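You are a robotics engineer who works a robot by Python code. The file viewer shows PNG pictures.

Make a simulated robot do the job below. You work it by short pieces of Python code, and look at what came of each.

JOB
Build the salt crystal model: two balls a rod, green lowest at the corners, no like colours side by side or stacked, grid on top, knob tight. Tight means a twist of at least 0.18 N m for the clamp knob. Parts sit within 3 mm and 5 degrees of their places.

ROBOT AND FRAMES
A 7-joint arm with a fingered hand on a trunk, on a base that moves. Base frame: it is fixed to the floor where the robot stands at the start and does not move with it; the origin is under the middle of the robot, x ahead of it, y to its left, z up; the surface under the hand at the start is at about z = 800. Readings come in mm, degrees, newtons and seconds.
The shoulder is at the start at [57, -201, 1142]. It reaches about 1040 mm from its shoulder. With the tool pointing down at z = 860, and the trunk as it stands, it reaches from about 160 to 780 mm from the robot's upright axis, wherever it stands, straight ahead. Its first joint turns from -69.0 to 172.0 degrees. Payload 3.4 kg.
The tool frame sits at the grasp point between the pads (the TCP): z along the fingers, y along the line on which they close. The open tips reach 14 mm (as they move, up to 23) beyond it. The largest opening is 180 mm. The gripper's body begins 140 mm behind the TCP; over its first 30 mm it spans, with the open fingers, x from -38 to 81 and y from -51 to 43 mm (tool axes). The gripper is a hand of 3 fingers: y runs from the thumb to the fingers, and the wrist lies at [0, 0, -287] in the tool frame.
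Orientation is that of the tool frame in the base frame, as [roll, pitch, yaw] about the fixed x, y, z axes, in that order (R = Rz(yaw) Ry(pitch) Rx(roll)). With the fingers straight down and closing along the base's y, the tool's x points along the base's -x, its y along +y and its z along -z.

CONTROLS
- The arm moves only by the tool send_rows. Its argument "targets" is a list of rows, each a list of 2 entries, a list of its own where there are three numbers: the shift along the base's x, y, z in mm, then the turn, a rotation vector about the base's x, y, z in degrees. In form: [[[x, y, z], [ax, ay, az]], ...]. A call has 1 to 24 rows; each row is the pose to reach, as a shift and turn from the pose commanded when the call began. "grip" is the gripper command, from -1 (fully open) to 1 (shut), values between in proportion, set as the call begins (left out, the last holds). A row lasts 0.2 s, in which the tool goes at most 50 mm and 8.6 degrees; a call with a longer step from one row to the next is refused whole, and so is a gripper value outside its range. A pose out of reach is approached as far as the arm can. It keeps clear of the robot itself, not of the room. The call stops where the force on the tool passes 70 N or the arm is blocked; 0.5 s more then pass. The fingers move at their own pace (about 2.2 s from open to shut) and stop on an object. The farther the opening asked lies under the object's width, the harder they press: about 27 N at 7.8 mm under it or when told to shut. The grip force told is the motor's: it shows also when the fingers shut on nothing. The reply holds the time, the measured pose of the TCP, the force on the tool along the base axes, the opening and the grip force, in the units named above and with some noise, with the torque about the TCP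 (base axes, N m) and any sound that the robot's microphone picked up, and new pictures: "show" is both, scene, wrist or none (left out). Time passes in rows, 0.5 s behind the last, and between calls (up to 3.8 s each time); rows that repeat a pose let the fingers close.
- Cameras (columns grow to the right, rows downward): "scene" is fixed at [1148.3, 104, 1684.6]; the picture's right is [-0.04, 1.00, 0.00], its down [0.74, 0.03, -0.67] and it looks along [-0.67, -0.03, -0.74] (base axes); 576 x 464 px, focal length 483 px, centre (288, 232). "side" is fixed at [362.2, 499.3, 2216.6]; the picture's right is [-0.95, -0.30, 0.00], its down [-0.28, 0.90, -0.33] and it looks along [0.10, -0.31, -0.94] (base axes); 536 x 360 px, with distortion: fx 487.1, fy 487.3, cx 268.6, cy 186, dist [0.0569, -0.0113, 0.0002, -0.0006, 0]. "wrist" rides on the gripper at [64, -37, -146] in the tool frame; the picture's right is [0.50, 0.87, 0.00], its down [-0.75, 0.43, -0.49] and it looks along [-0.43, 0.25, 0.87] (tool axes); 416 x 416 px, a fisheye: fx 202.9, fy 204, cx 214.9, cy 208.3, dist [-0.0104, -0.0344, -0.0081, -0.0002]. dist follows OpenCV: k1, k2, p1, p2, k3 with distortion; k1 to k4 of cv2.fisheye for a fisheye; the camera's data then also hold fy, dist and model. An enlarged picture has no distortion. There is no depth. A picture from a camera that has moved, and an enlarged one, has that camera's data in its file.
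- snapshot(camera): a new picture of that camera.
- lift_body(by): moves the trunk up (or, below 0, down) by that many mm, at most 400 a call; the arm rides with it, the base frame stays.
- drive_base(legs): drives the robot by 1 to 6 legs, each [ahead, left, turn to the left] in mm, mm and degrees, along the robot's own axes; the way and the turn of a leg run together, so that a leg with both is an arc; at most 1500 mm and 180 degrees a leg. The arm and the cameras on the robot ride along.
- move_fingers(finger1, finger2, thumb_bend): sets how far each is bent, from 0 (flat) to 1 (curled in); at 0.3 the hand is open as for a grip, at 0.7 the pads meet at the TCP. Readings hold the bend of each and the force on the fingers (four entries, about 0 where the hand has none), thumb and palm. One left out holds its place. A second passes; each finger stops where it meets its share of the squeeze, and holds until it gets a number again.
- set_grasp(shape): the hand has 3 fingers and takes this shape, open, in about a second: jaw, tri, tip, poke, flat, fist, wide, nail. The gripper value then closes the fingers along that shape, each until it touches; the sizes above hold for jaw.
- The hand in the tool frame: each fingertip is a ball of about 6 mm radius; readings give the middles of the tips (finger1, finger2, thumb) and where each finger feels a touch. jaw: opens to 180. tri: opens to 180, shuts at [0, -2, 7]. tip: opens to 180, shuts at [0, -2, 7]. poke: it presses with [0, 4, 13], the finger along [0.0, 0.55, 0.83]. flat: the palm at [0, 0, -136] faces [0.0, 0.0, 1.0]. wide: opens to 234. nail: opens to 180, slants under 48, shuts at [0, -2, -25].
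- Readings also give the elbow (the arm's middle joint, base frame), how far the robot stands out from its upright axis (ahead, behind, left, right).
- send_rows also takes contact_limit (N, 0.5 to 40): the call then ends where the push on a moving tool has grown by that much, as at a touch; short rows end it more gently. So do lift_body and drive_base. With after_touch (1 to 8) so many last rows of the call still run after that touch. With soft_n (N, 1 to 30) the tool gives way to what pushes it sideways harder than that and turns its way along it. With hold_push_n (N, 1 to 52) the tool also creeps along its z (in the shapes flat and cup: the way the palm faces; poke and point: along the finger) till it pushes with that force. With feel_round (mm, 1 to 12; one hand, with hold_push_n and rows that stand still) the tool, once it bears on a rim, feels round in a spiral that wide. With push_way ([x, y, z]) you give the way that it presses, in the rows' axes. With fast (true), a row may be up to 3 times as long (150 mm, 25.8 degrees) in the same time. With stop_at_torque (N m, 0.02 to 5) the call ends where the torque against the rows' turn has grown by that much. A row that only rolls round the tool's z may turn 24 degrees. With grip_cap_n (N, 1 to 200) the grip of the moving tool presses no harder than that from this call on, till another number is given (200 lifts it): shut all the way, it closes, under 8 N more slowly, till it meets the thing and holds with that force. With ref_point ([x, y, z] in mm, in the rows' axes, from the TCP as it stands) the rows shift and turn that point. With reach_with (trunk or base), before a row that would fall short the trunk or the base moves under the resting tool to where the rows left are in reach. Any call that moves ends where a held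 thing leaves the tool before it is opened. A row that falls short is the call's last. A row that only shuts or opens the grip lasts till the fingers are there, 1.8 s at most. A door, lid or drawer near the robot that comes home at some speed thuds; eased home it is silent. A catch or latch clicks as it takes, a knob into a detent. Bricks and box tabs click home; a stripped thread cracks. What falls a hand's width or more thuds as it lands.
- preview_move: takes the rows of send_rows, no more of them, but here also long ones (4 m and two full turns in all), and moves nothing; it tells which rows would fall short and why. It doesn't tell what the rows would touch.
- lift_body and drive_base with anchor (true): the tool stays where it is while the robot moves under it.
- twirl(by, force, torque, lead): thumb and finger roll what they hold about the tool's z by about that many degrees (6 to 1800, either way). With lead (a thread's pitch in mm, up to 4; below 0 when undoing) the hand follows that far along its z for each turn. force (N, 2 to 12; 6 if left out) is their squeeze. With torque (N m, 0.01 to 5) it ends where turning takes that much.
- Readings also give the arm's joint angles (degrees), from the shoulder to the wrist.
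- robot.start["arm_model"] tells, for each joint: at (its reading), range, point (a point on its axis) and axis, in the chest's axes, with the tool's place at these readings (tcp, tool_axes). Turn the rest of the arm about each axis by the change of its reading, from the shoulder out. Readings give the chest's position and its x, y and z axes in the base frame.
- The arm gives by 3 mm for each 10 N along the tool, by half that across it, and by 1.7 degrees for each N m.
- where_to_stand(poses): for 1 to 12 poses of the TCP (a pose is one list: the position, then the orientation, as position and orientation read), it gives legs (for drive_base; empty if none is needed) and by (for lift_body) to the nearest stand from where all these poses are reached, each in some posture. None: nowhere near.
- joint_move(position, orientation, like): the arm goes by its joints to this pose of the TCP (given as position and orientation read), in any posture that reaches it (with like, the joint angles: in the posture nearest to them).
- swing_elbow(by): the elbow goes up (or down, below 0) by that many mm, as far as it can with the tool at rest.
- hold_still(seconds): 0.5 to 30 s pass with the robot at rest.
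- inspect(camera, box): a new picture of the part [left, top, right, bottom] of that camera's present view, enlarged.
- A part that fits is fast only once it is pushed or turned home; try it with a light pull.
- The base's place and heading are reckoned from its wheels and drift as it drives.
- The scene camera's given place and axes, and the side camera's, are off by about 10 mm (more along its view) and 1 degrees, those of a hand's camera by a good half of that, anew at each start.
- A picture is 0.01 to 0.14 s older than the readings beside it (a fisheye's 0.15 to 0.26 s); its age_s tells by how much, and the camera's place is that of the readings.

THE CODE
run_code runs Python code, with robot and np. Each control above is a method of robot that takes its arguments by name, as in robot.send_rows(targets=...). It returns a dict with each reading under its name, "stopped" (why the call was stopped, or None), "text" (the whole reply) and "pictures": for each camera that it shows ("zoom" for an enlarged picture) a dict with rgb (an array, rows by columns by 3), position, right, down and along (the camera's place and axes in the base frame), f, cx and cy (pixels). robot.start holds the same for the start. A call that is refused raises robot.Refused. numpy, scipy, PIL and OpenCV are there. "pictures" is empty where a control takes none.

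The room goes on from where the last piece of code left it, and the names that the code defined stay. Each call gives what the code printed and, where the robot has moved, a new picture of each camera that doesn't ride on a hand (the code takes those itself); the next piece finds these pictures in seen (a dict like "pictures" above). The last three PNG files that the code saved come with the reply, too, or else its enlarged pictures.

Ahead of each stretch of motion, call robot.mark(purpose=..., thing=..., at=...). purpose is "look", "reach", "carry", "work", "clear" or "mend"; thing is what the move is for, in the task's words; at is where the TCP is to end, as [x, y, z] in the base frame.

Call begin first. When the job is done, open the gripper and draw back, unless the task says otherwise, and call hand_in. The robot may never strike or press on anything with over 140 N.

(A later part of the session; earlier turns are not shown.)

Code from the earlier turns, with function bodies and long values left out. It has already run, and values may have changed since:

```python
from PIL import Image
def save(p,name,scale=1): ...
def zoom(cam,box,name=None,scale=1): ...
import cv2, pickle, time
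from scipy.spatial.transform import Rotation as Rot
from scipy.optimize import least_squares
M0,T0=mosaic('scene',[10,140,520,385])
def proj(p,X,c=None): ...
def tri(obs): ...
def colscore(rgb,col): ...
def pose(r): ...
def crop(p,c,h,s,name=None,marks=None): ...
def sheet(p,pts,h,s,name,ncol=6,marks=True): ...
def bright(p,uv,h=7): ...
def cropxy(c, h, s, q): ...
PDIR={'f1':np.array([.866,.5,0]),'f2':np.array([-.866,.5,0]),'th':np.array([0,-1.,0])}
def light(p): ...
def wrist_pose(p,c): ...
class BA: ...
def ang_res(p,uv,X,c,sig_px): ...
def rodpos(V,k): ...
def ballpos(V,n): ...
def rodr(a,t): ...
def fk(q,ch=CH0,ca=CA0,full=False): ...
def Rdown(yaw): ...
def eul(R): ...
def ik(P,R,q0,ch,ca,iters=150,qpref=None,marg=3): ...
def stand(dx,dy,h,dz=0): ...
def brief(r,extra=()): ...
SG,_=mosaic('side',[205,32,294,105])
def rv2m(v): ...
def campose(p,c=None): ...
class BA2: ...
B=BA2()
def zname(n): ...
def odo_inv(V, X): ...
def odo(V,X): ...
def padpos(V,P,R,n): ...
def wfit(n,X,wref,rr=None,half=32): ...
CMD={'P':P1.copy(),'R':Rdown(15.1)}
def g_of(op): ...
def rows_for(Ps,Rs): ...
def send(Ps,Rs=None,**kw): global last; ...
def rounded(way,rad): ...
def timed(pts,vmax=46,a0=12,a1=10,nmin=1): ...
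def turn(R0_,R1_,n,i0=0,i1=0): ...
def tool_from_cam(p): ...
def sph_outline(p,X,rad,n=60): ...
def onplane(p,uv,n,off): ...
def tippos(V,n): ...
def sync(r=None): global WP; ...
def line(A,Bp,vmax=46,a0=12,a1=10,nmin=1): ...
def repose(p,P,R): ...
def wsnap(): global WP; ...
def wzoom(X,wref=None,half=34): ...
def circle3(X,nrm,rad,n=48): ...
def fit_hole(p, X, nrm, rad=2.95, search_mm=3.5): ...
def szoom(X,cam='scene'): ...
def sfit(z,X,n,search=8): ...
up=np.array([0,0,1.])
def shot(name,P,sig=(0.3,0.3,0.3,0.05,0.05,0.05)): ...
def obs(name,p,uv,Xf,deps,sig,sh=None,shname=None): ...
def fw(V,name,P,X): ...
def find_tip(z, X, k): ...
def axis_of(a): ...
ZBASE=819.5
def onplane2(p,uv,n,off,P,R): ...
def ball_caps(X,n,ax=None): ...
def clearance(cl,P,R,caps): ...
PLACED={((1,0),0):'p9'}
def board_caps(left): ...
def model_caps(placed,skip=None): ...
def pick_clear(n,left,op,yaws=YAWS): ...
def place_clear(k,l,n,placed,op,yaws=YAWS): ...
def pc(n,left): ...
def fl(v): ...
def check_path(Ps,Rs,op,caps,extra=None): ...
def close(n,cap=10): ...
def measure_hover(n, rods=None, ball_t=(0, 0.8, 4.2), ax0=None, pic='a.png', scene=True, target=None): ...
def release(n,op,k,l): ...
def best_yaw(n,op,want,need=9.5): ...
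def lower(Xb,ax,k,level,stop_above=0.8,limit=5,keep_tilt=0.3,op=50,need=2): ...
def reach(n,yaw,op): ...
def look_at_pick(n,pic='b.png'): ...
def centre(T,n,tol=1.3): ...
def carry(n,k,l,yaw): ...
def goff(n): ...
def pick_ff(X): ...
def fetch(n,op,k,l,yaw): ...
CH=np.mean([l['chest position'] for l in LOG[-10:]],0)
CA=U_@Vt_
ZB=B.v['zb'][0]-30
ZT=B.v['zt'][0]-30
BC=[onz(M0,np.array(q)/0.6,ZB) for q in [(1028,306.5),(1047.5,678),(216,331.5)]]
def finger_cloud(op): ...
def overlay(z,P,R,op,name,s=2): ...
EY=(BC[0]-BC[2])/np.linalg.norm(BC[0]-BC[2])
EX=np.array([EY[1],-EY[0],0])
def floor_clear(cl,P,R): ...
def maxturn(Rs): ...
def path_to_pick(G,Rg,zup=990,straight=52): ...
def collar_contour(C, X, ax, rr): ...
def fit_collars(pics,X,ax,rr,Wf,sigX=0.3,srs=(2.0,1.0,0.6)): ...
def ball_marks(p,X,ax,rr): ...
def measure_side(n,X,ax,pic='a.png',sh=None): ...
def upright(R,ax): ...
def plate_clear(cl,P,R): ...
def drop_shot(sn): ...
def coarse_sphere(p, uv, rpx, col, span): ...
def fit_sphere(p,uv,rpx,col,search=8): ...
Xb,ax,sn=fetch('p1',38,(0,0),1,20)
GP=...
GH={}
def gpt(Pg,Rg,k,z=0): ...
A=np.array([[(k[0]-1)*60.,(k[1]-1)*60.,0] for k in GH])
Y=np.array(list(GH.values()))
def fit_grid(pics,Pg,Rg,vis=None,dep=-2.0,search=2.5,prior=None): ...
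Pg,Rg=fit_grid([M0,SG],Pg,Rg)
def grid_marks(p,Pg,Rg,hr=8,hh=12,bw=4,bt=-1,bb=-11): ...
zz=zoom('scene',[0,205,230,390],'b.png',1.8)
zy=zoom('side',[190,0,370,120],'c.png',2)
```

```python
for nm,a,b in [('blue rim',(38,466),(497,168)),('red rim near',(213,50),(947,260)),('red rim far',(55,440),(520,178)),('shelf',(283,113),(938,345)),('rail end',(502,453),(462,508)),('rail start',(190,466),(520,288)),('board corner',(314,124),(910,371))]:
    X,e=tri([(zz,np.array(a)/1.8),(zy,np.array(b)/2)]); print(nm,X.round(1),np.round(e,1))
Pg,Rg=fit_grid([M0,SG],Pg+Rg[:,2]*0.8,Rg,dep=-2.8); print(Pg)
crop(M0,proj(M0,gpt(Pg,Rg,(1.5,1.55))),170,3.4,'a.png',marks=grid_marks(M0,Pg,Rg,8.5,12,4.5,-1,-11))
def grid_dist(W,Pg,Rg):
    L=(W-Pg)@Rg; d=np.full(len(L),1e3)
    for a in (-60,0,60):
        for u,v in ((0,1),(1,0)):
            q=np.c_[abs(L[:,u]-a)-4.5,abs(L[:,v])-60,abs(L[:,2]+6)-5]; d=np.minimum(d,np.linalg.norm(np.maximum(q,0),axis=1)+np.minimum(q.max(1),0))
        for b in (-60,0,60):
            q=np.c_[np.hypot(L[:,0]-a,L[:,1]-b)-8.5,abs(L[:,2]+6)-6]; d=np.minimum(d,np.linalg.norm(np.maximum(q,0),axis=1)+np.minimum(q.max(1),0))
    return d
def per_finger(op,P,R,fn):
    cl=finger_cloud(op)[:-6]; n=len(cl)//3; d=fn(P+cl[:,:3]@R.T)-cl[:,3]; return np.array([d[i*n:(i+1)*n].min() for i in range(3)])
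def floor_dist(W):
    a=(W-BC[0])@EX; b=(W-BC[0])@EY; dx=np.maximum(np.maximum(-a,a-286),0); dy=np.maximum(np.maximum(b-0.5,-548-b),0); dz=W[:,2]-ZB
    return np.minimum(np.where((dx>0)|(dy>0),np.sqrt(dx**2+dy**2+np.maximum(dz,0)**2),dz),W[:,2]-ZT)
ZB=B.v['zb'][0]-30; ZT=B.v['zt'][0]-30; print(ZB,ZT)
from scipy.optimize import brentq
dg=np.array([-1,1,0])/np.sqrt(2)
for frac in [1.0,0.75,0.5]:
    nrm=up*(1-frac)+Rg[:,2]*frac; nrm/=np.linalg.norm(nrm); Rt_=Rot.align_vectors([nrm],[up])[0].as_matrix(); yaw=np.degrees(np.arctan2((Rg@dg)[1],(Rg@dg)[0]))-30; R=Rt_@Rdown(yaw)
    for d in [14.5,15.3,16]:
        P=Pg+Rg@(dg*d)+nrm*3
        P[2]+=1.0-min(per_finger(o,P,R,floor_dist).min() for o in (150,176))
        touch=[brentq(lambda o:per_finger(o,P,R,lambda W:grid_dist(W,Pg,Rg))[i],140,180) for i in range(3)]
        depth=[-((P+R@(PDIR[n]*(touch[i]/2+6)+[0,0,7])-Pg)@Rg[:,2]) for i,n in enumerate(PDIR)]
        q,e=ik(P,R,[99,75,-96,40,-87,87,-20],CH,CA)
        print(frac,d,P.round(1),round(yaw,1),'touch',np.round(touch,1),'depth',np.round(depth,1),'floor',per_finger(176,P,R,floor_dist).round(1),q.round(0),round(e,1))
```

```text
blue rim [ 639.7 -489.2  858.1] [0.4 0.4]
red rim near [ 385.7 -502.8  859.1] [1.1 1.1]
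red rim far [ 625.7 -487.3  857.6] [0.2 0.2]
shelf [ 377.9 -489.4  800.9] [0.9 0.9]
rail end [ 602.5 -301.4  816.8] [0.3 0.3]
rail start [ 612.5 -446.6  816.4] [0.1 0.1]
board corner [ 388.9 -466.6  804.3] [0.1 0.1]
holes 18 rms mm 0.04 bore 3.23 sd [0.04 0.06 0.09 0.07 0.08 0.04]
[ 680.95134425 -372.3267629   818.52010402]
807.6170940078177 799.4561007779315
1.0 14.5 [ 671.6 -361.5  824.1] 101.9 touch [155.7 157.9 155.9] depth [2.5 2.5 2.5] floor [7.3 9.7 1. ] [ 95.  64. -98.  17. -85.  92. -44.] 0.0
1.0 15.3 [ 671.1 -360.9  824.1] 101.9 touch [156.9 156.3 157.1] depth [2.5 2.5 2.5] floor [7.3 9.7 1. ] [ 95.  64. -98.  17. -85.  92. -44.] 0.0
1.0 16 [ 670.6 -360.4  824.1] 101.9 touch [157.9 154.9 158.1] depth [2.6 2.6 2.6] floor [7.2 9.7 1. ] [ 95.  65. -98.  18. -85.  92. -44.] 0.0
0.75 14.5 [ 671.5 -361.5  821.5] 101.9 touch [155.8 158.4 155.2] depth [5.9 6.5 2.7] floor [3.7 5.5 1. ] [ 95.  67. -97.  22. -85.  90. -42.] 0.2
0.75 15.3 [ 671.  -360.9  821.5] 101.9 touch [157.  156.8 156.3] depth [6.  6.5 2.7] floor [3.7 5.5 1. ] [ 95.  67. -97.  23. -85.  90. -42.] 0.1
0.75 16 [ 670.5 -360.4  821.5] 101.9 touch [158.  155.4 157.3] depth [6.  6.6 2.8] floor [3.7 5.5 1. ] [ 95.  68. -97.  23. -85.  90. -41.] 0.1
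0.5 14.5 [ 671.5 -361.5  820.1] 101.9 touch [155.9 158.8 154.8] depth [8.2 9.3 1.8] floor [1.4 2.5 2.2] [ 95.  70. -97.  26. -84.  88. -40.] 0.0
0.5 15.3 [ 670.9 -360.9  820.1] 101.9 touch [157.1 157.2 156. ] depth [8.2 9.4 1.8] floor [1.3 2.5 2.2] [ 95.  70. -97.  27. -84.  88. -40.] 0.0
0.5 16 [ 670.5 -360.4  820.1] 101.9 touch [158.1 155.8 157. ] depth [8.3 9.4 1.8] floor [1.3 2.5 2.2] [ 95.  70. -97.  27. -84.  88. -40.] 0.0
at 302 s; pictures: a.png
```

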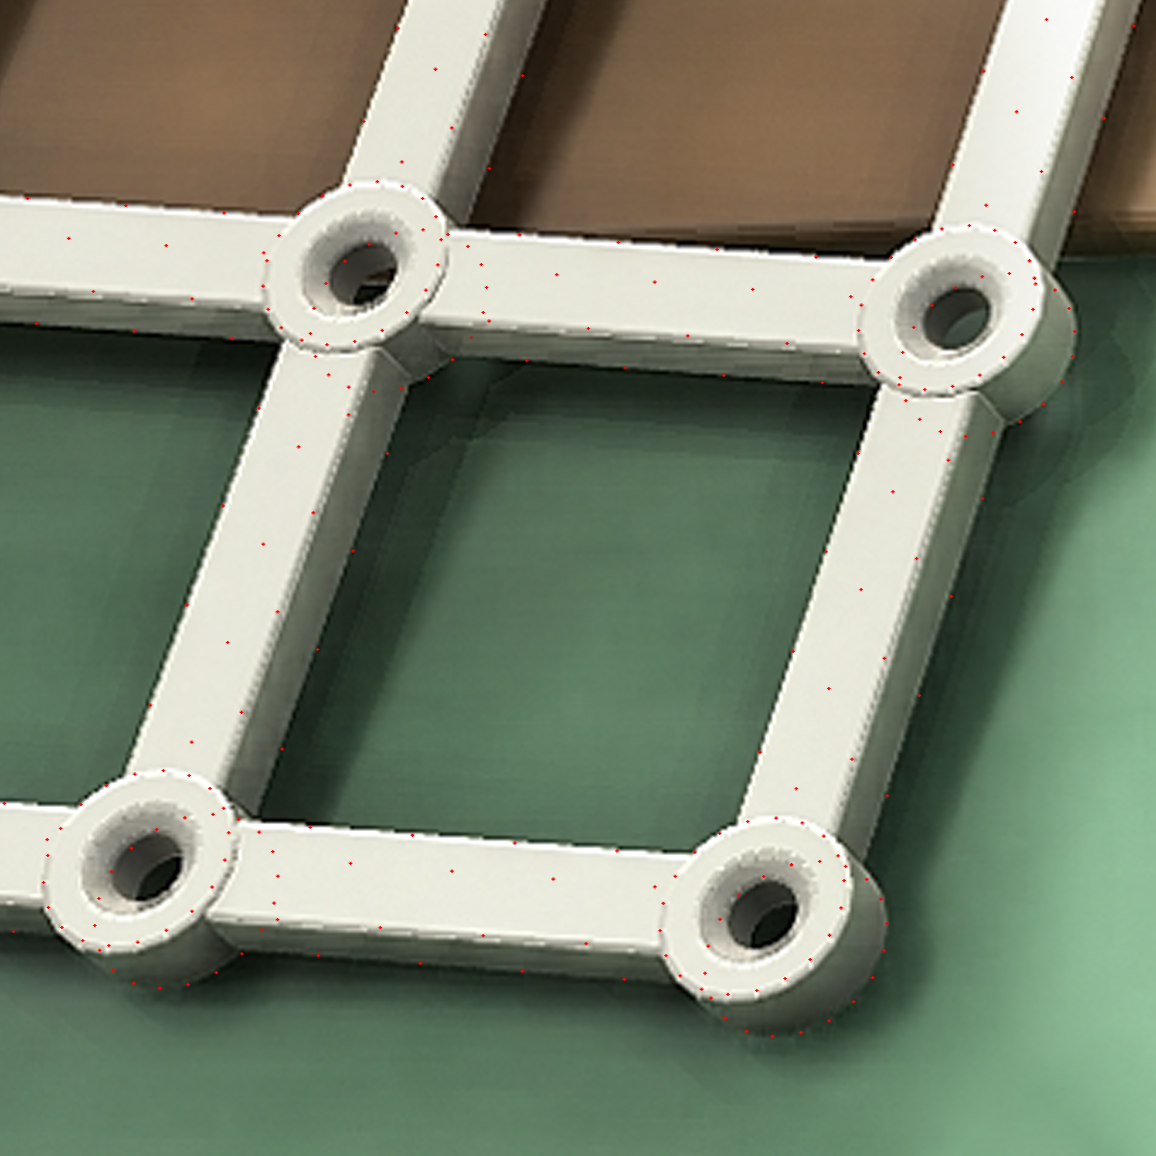

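```python
RA,RB=np.array([602.5,-301.0]),np.array([612.0,-449.])
def rail_dist(W):
    u=(RB-RA)/np.linalg.norm(RB-RA); a=(W[:,:2]-RA)@u; b=(W[:,:2]-RA)@np.array([-u[1],u[0]])
    q=np.c_[np.maximum(-a-0.5,a-148),abs(b)-3.5,W[:,2]-816.3]; return np.linalg.norm(np.maximum(q,0),axis=1)+np.minimum(q.max(1),0)
for frac in [0.8,0.85,0.9]:
    nrm=up*(1-frac)+Rg[:,2]*frac; nrm/=np.linalg.norm(nrm); R=Rot.align_vectors([nrm],[up])[0].as_matrix()@Rdown(101.9)
    P=Pg+Rg@(dg*15.3)+nrm*3; P[2]+=0.5-min(per_finger(o,P,R,floor_dist).min() for o in (152,172))
    depth=[-((P+R@(PDIR[n]*84.3+[0,0,7])-Pg)@Rg[:,2]) for n in PDIR]
    print(frac,P.round(1),np.round(depth,1),'rail',[per_finger(o,P,R,rail_dist).min().round(1) for o in (153,162,172)],'pin',round(clearance(finger_cloud(172),P,R,board_caps([])),1))
    if frac==0.85: GG,RGr=P.copy(),R.copy()
robot.mark(purpose='clear',thing='purple ball',at=fl([CMD['P'][0],CMD['P'][1]-15,992]))
P=CMD['P'].copy(); E=np.array([P[0]+2,P[1]-15,992.]); Ps=[P,P]+timed(rounded([P,[P[0],P[1],990],E],[(18,15)]),40,12,14)
PLACED[((0,0),1)]='p1'
c=check_path(Ps,[CMD['R']]*len(Ps),38,[q for q in model_caps(PLACED) if np.hypot(q[0]-P[0],q[1]-P[1])>5]); print(c.min()); assert c.min()>4
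r=send(Ps,grip=g_of(37)); brief(r); assert r['stopped'] is None
H=GG-RGr[:,2]*22; P=CMD['P']; A_=GG-RGr[:,2]*110
pts=rounded([P,[P[0]+20,P[1]-200,1000],A_,H],np.array([(80,100),(130,60)]))
for v in np.arange(49,10,-1.):
    Ps=timed(pts,v,15,9); Rs=turn(CMD['R'],RGr,len(Ps),1,2)
    if maxturn(Rs)<8.3: break
print(len(Ps),min(check_path(Ps,Rs,o,model_caps(PLACED)).min() for o in (38,100,172)))
pv=robot.preview_move(targets=rows_for(Ps+[GG],Rs+[RGr])); print(pv['text']); assert 'every row is in reach' in pv['text']
robot.mark(purpose='reach',thing='grid',at=fl(GG))
r=send(Ps,Rs,grip=g_of(171)); brief(r,['fingertips','trunk travel left (down, up)']); assert r['stopped'] is None
wsnap(); save(WP,'a.png',2.2)
```

```text
0.8 [ 671.  -360.9  821.3] [6.  6.4 3.4] rail [np.float64(0.8), np.float64(1.2), np.float64(2.2)] pin 6.3
0.85 [ 671.  -360.9  821.8] [5.3 5.6 3.3] rail [np.float64(1.7), np.float64(2.1), np.float64(2.9)] pin 6.3
0.9 [ 671.1 -360.9  822.3] [4.6 4.8 3.3] rail [np.float64(2.6), np.float64(2.7), np.float64(3.5)] pin 6.4
10.20463055553358
t=305.1 | position=[571.0, 295.4, 992.9] | orientation=[178.5, 0.4, -160.0] | contact_force=[-0.1, -0.5, -0.2] | wrist_torque=[-0.01, -0.01, -0.03] | opening=37.3 | finger_force=0.0 | joint angles=[109.8, 37.5, -87.8, 90.3, -79.2, 98.5, 138.9] | stopped= None
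19 19.220380259745106
every row is in reach
fingertips at the last pose, as now bent (base frame): [[663.0, -385.0, 816.0], [654.0, -343.0, 816.0], [694.0, -356.0, 813.0]]
t=309.4 | position=[673.5, -361.5, 842.6] | orientation=[174.4, 0.8, -78.4] | contact_force=[-0.5, 0.1, -0.7] | wrist_torque=[0.0, 0.0, -0.01] | opening=172.8 | finger_force=0.0 | joint angles=[96.1, 68.3, -87.7, 25.1, -94.5, 94.5, -40.1] | fingertips=[[79.8, 46.2, 8.3], [-79.4, 45.6, 8.1], [0.0, -92.1, 6.8]] | trunk travel left (down, up)=[-250.0, 292.0] | stopped= None
at 309 s; pictures: scene, side, a.png
```

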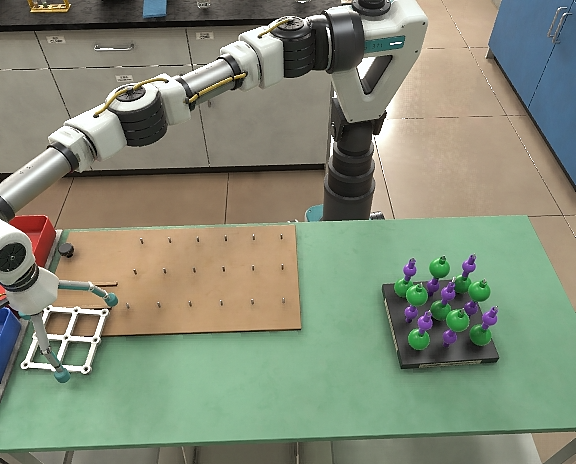

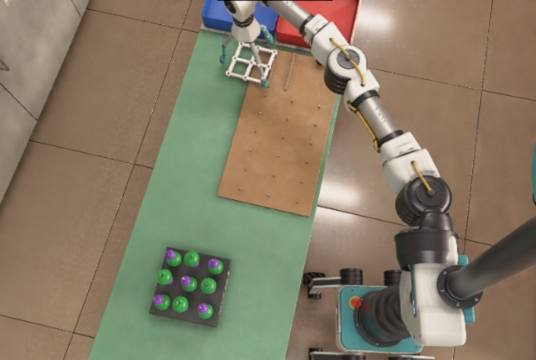

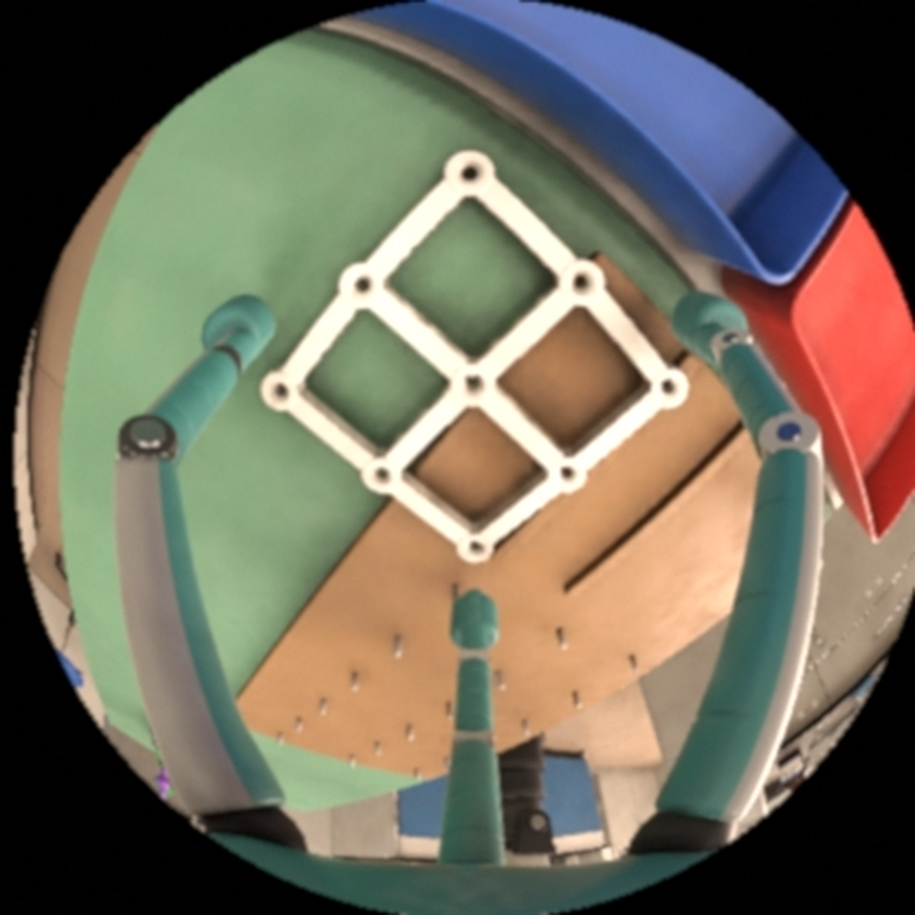

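```python
def true_cmd(): return CMD['P'].copy(),rv2m(np.radians(B.v['crot']))@CMD['R']
def wrist_grid(Pg,Rg,pic='a.png',search=3.0):
    pics=[wzoom(gpt(Pg,Rg,k),WP,30) for k in GH]; data=[]; ims=[]
    for z,k in zip(pics,GH):
        X=gpt(Pg,Rg,k,-2.8); h=fit_hole(z,X,Rg[:,2],3.2,search); ppm=np.linalg.norm(proj(z,X+Rg[:,0])-proj(z,X))*.5+np.linalg.norm(proj(z,X+Rg[:,1])-proj(z,X))*.5
        ok=h[2]>0.15 and abs(h[1]-3.2)<0.35
        if ok: data.append((z,k,h[0],ppm))
        ims.append(cv2.resize(crop(z,h[0],int(11*ppm),2,marks=proj(z,circle3(X,Rg[:,2],h[1],16))-proj(z,X)+h[0] if ok else None),(220,220)))
    def res(x):
        R=rv2m(np.radians(x[3:]))@Rg; return np.concatenate([(proj(p,gpt(Pg+x[:3],R,k,-2.8))-uv)/ppm/0.12 for p,k,uv,ppm in data]+[x/5])
    s=least_squares(res,np.zeros(6),loss='soft_l1'); sd=np.sqrt(np.diag(np.linalg.inv(s.jac.T@s.jac)))
    print('holes',len(data),'rms mm',(np.sqrt((s.fun[:-6]**2).mean())*0.12).round(2),'change',s.x.round(2),'sd',sd.round(2))
    Image.fromarray(np.vstack([np.hstack(ims[i:i+3]) for i in (0,3,6)])).save(pic)
    return Pg+s.x[:3],rv2m(np.radians(s.x[3:]))@Rg
Pw,Rw=wrist_grid(Pg,Rg)
zs=szoom(CMD['P']+CMD['R']@(PDIR['th']*90)); overlay(zs,CMD['P'],CMD['R'],172.3,'b.png')
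```

```text
holes 7 rms mm 0.03 change [-0.89  1.77  0.31  0.29 -0.17  0.19] sd [0.08 0.08 0.15 0.13 0.17 0.07]
at 309 s; pictures: a.png, b.png
```

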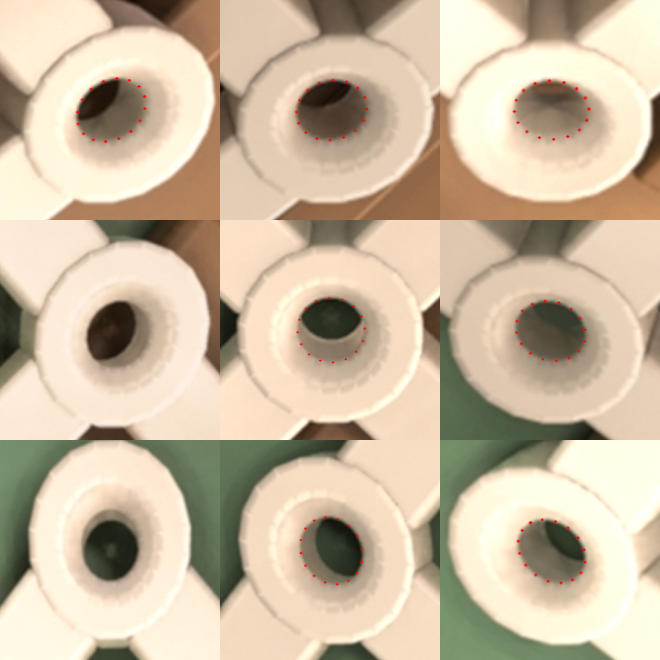

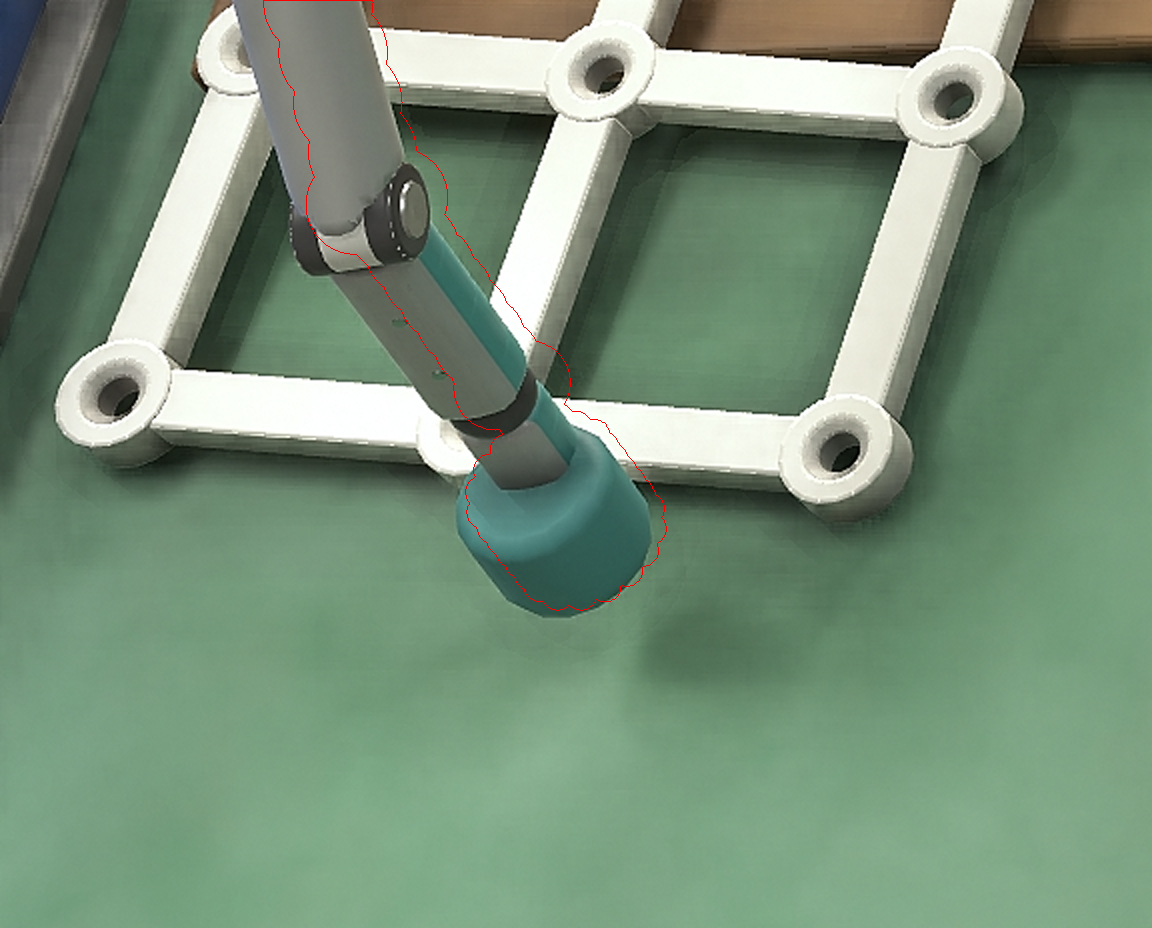

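```python
dR=Rw@Rg.T; G2=Pw+dR@(GG-Pg); R2_=dR@RGr; print(G2-GG)
Ps=[G2-R2_[:,2]*s for s in (15,8,3,0)]
r=send(Ps,[R2_]*4,contact_limit=3); brief(r,['fingertips','finger forces'])
wsnap(); Pw2,Rw2=wrist_grid(Pw,Rw,'c.png'); print('grid in tool',(CMD['R'].T@(Pw2-CMD['P'])).round(2),'planned',(RGr.T@(Pg-GG)).round(2))
zs=szoom(CMD['P']+CMD['R']@(PDIR['th']*90),'side'); save(zs,'a.png',2)
zs=szoom(CMD['P']+CMD['R']@(PDIR['f2']*90)); save(zs,'b.png',1.6)
```

```text
[-0.93443332  1.7252346   0.34001021]
t=310.7 | position=[669.4, -359.0, 822.6] | orientation=[174.7, 1.2, -77.9] | contact_force=[0.4, 0.2, 0.6] | wrist_torque=[0.0, 0.0, -0.02] | opening=172.8 | finger_force=0.0 | joint angles=[92.7, 69.4, -86.9, 27.0, -92.4, 92.5, -39.5] | fingertips=[[79.8, 46.2, 8.3], [-79.4, 45.6, 8.1], [0.0, -92.1, 6.8]] | finger forces=[0.0, 0.0, 0.0, 0.0, 0.0, 0.0] | stopped= None
holes 7 rms mm 0.04 change [-0.46 -0.65 -0.94 -0.18  0.01 -0.25] sd [0.08 0.08 0.14 0.12 0.15 0.07]
grid in tool [13.77 -7.11  3.39] planned [13.22 -7.61  2.41]
at 311 s; pictures: scene, side, c.png, a.png, b.png
```

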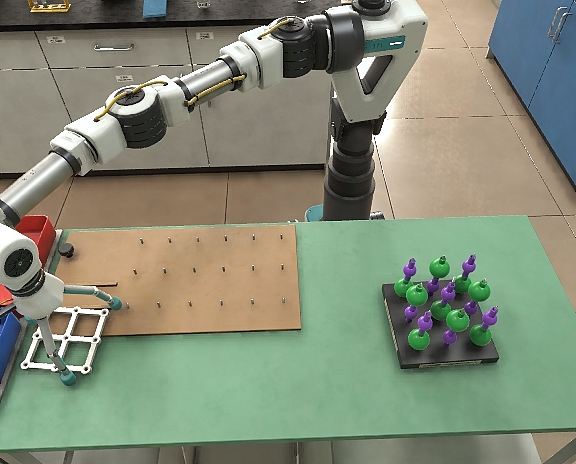

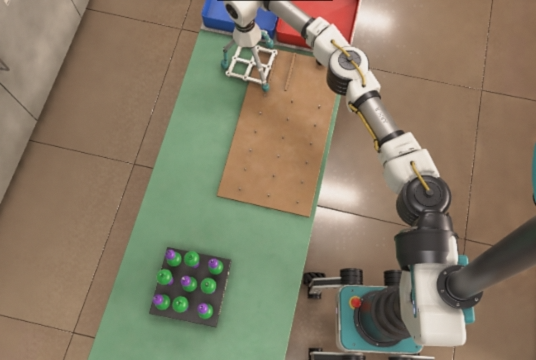

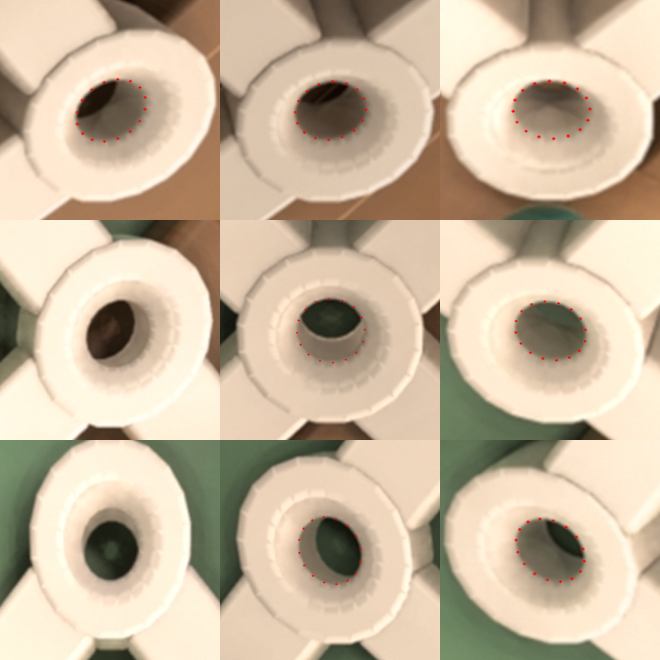

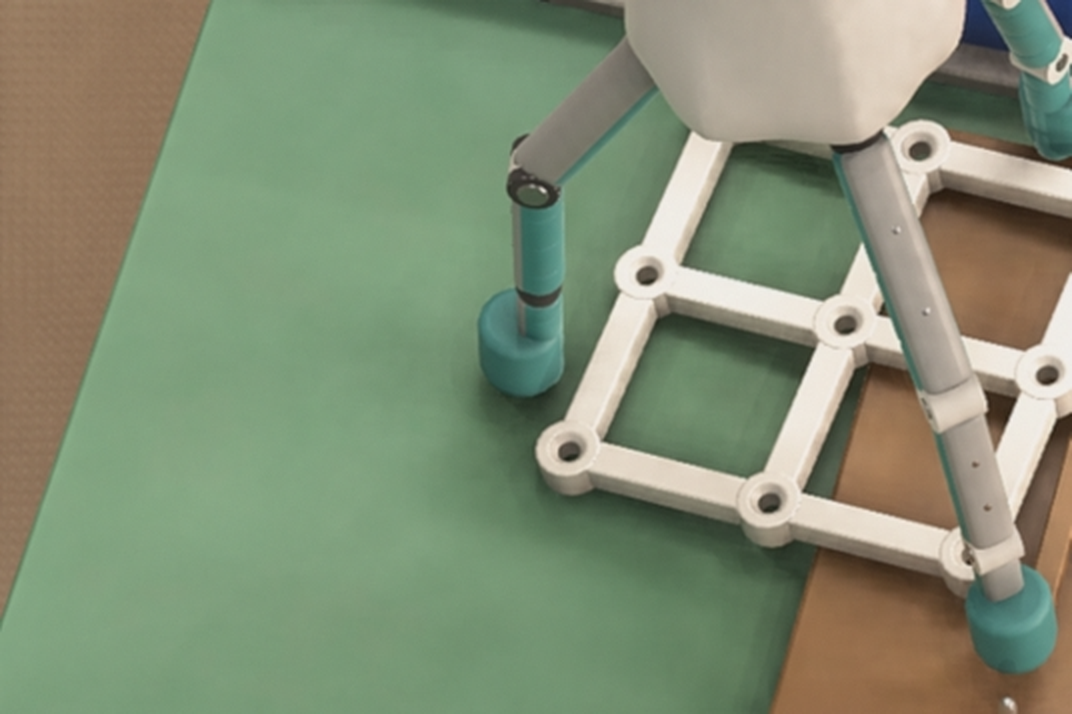

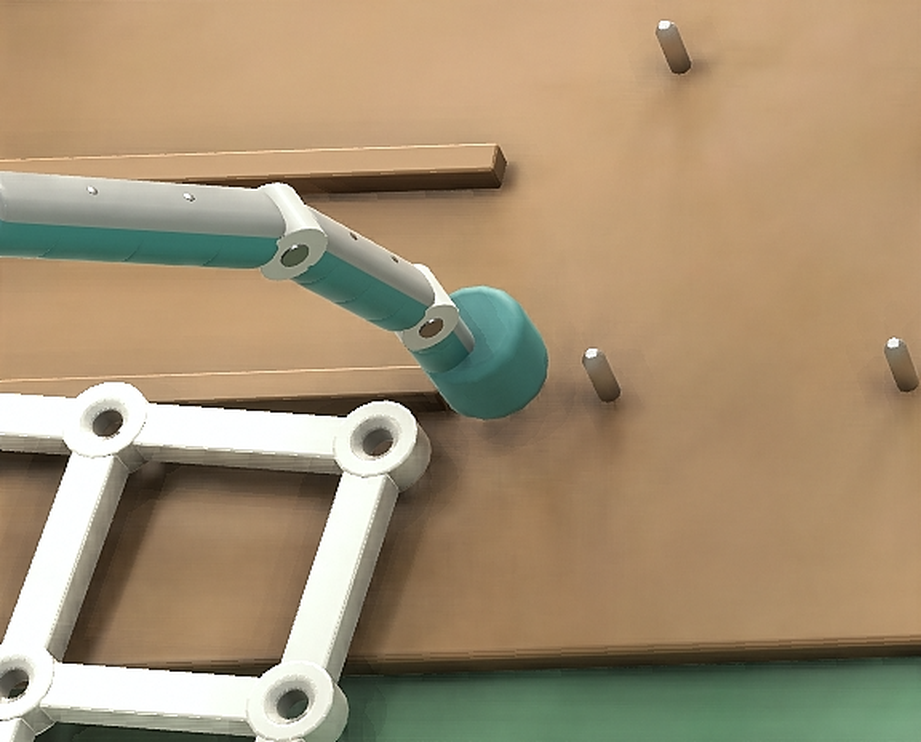

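```python
r=send([CMD['P']+CMD['R'][:,2]*0.6],grip=1,grip_cap_n=12); print(r['text'])
wsnap(); Pw3,Rw3=wrist_grid(Pw2,Rw2,'c.png'); TG=CMD['R'].T@(Pw3-CMD['P']); RG=CMD['R'].T@Rw3; print('grid in tool',TG.round(2))
for n,t in zip(PDIR,r['fingertips']): print(n,'tip in grid frame',((CMD['P']+CMD['R']@np.array(t)-Pw3)@Rw3).round(1))
save(WP,'b.png',2); zs=szoom(CMD['P']+CMD['R']@(PDIR['th']*50),'side'); save(zs,'a.png',2)
```

```text
t: 312.2
position: [671.1, -360.5, 820.5]
orientation: [174.7, 1.1, -77.9]
contact_force: [-0.3, 0.4, 0.0]
wrist_torque: [-0.03, 0.0, 0.0]
opening: 153.4
finger_force: 11.9
shape: jaw
bend: [0.36, 0.36, 0.37]
finger forces: [10.7, 10.6, 0.0, 0.0, 10.9, 0.0]
fingertips: [[71.8, 40.8, 7.4], [-72.5, 42.5, 8.0], [0.3, -80.3, 8.8]]
touch: [[68.0, 41.6, 8.2], [-67.6, 40.5, 8.0], [-1.0, -75.6, 5.8]]
joint angles: [92.6, 69.2, -86.9, 26.8, -92.3, 92.4, -39.6]
elbow: [359.3, -220.5, 1129.6]
joints allow a turn about the tool's z of: [210.0, -130.0]
trunk travel left (down, up): [-250.0, 292.0]
robot x, y, heading: [4.3, 256.0, 14.6]
stands out: [583.0, 288.0, 266.0, 869.0]
chest position: [46.5, 254.4, 1143.1]
chest axes: [[0.958, 0.2571, -0.1269], [-0.2583, 0.966, 0.0072], [0.1245, 0.0259, 0.9919]]
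holes 7 rms mm 0.05 change [-0.76  0.1   1.56  0.06  0.18  0.33] sd [0.08 0.08 0.13 0.13 0.16 0.07]
grid in tool [13.49 -6.25  1.31]
f1 tip in grid frame [-30.5 -68.4  -7. ]
f2 tip in grid frame [-68.9  70.7  -7.8]
th tip in grid frame [68.4 31.7 -6. ]
at 312 s; pictures: scene, side, c.png, b.png, a.png
```

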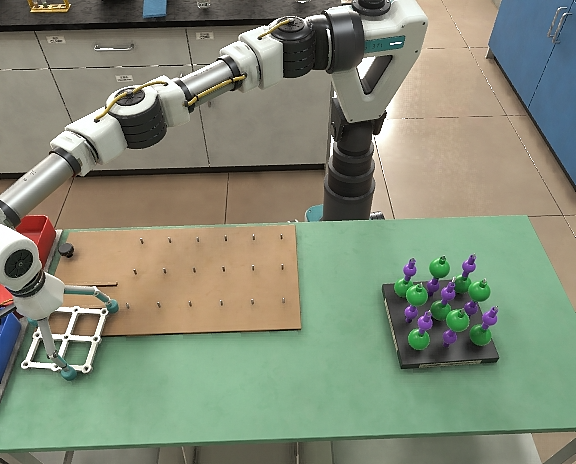

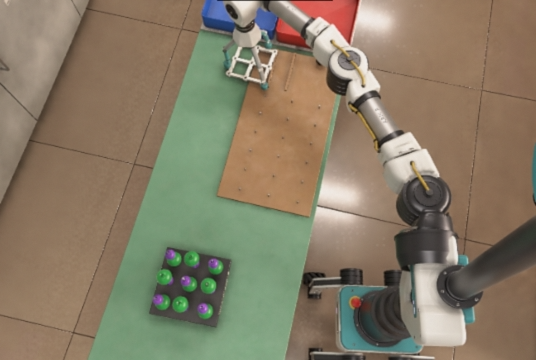

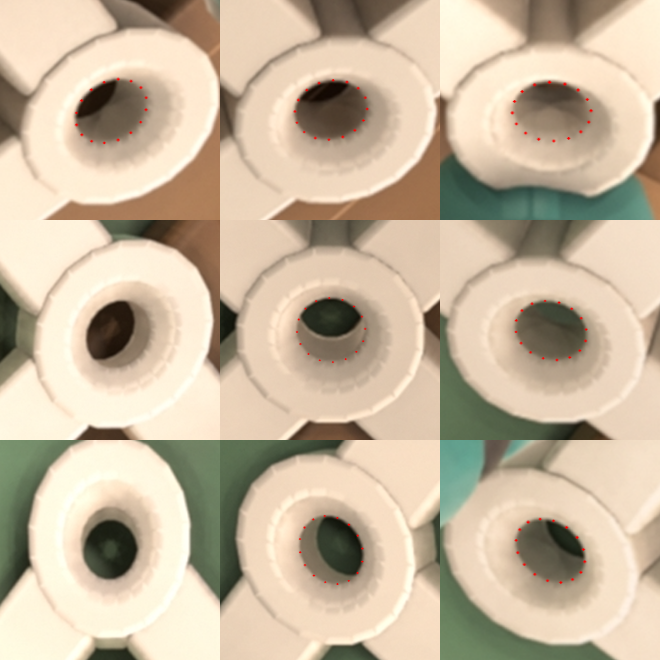

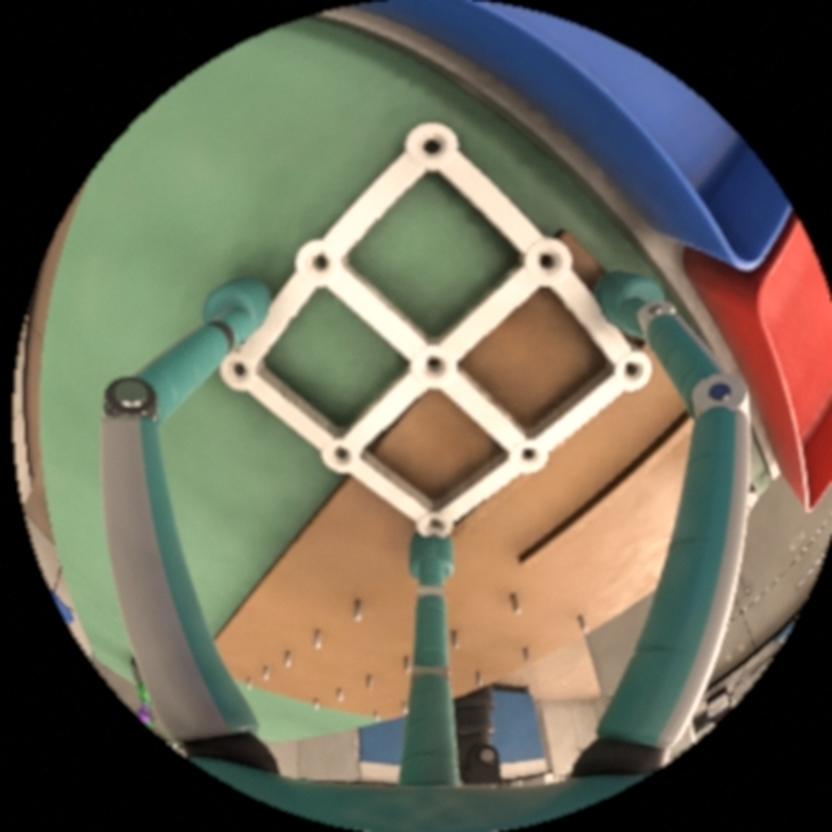

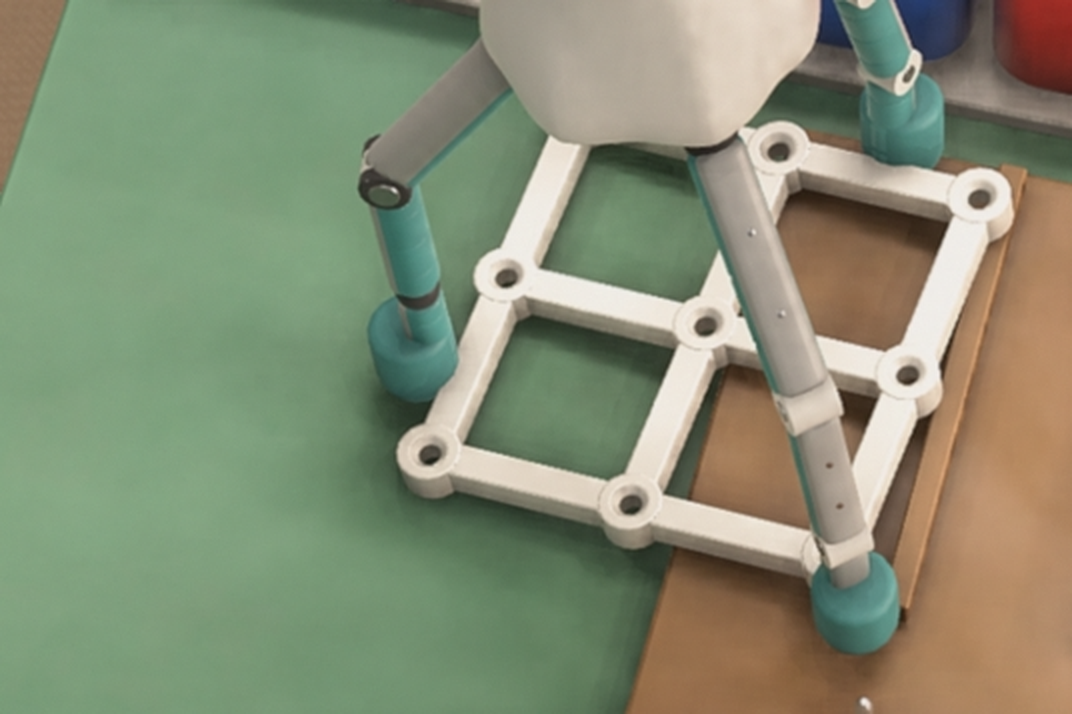

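```python
rc=rodpos(B.v,(1,1)); Rdes=rodr([0,0,1],np.radians(B.v['rods'][2])); Rh=Rdes@RG.T; H=np.r_[rc[:2],rc[2]+12+11]-Rh@TG; P=CMD['P']
top=H[2]+10
pts=rounded([P,P+[0,4,90],[H[0]+5,H[1]-330,top],[H[0],H[1],top],H],np.array([(50,90),(90,90),(50,10)]))
Ps=timed(pts,46,9,8); Rs=turn(CMD['R'],Rh,len(Ps),2,3)
gcl=np.array([[*(TG+RG@np.array([a,b,-6.])),10] for a in np.linspace(-60,60,9) for b in np.linspace(-60,60,9)])
c=check_path(Ps,Rs,153,model_caps(PLACED),gcl); print(len(Ps),c.min(),c.argmin()/4-2,np.round(Ps[:6])); assert c.min()>5
pv=robot.preview_move(targets=rows_for(Ps[:24],Rs[:24])); print(pv['text']); assert 'every row is in reach' in pv['text']
robot.mark(purpose='carry',thing='grid',at=fl(np.r_[rc[:2],ZBASE+132]-Rh@TG))
for i in range(0,len(Ps),24): r=send(Ps[i:i+24],Rs[i:i+24]); assert r['stopped'] is None,r['text']
brief(r,['finger forces','fingertips'])
wsnap(); save(WP,'b.png',2.2)
Pw4,Rw4=wrist_grid(CMD['P']+CMD['R']@TG,CMD['R']@RG,'c.png'); print(Pw4,np.round(eul(Rw4),2))
zs=szoom(Pw4-[0,0,15]); save(zs,'a.png',2)
```

```text
24 6.300000000000228 23.0 [[ 670. -359.  828.]
 [ 670. -358.  842.]
 [ 670. -357.  865.]
 [ 669. -344.  894.]
 [ 664. -311.  917.]
 [ 659. -270.  929.]]
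every row is in reach
fingertips at the last pose, as now bent (base frame): [[598.0, 307.0, 979.0], [546.0, 441.0, 979.0], [686.0, 416.0, 982.0]]
t=317.5 | position=[611.0, 388.7, 989.0] | orientation=[-178.8, 0.3, -69.9] | contact_force=[0.5, -0.7, -0.8] | wrist_torque=[0.04, 0.02, 0.04] | opening=152.5 | finger_force=11.9 | joint angles=[106.8, 22.2, -85.1, 72.6, -84.8, 99.8, 46.0] | finger forces=[11.6, 12.0, 0.0, 0.0, 8.4, 0.1] | fingertips=[[70.9, 42.7, 7.7], [-72.7, 43.1, 7.9], [0.3, -77.6, 8.1]] | stopped= None
holes 9 rms mm 0.03 change [-2.05  0.22 -0.13  0.18 -0.12 -0.39] sd [0.05 0.05 0.11 0.11 0.11 0.04]
[619.66767275 378.42796526 986.44900676] [ 0.16 -0.13  5.28]
at 317 s; pictures: scene, side, b.png, c.png, a.png
```

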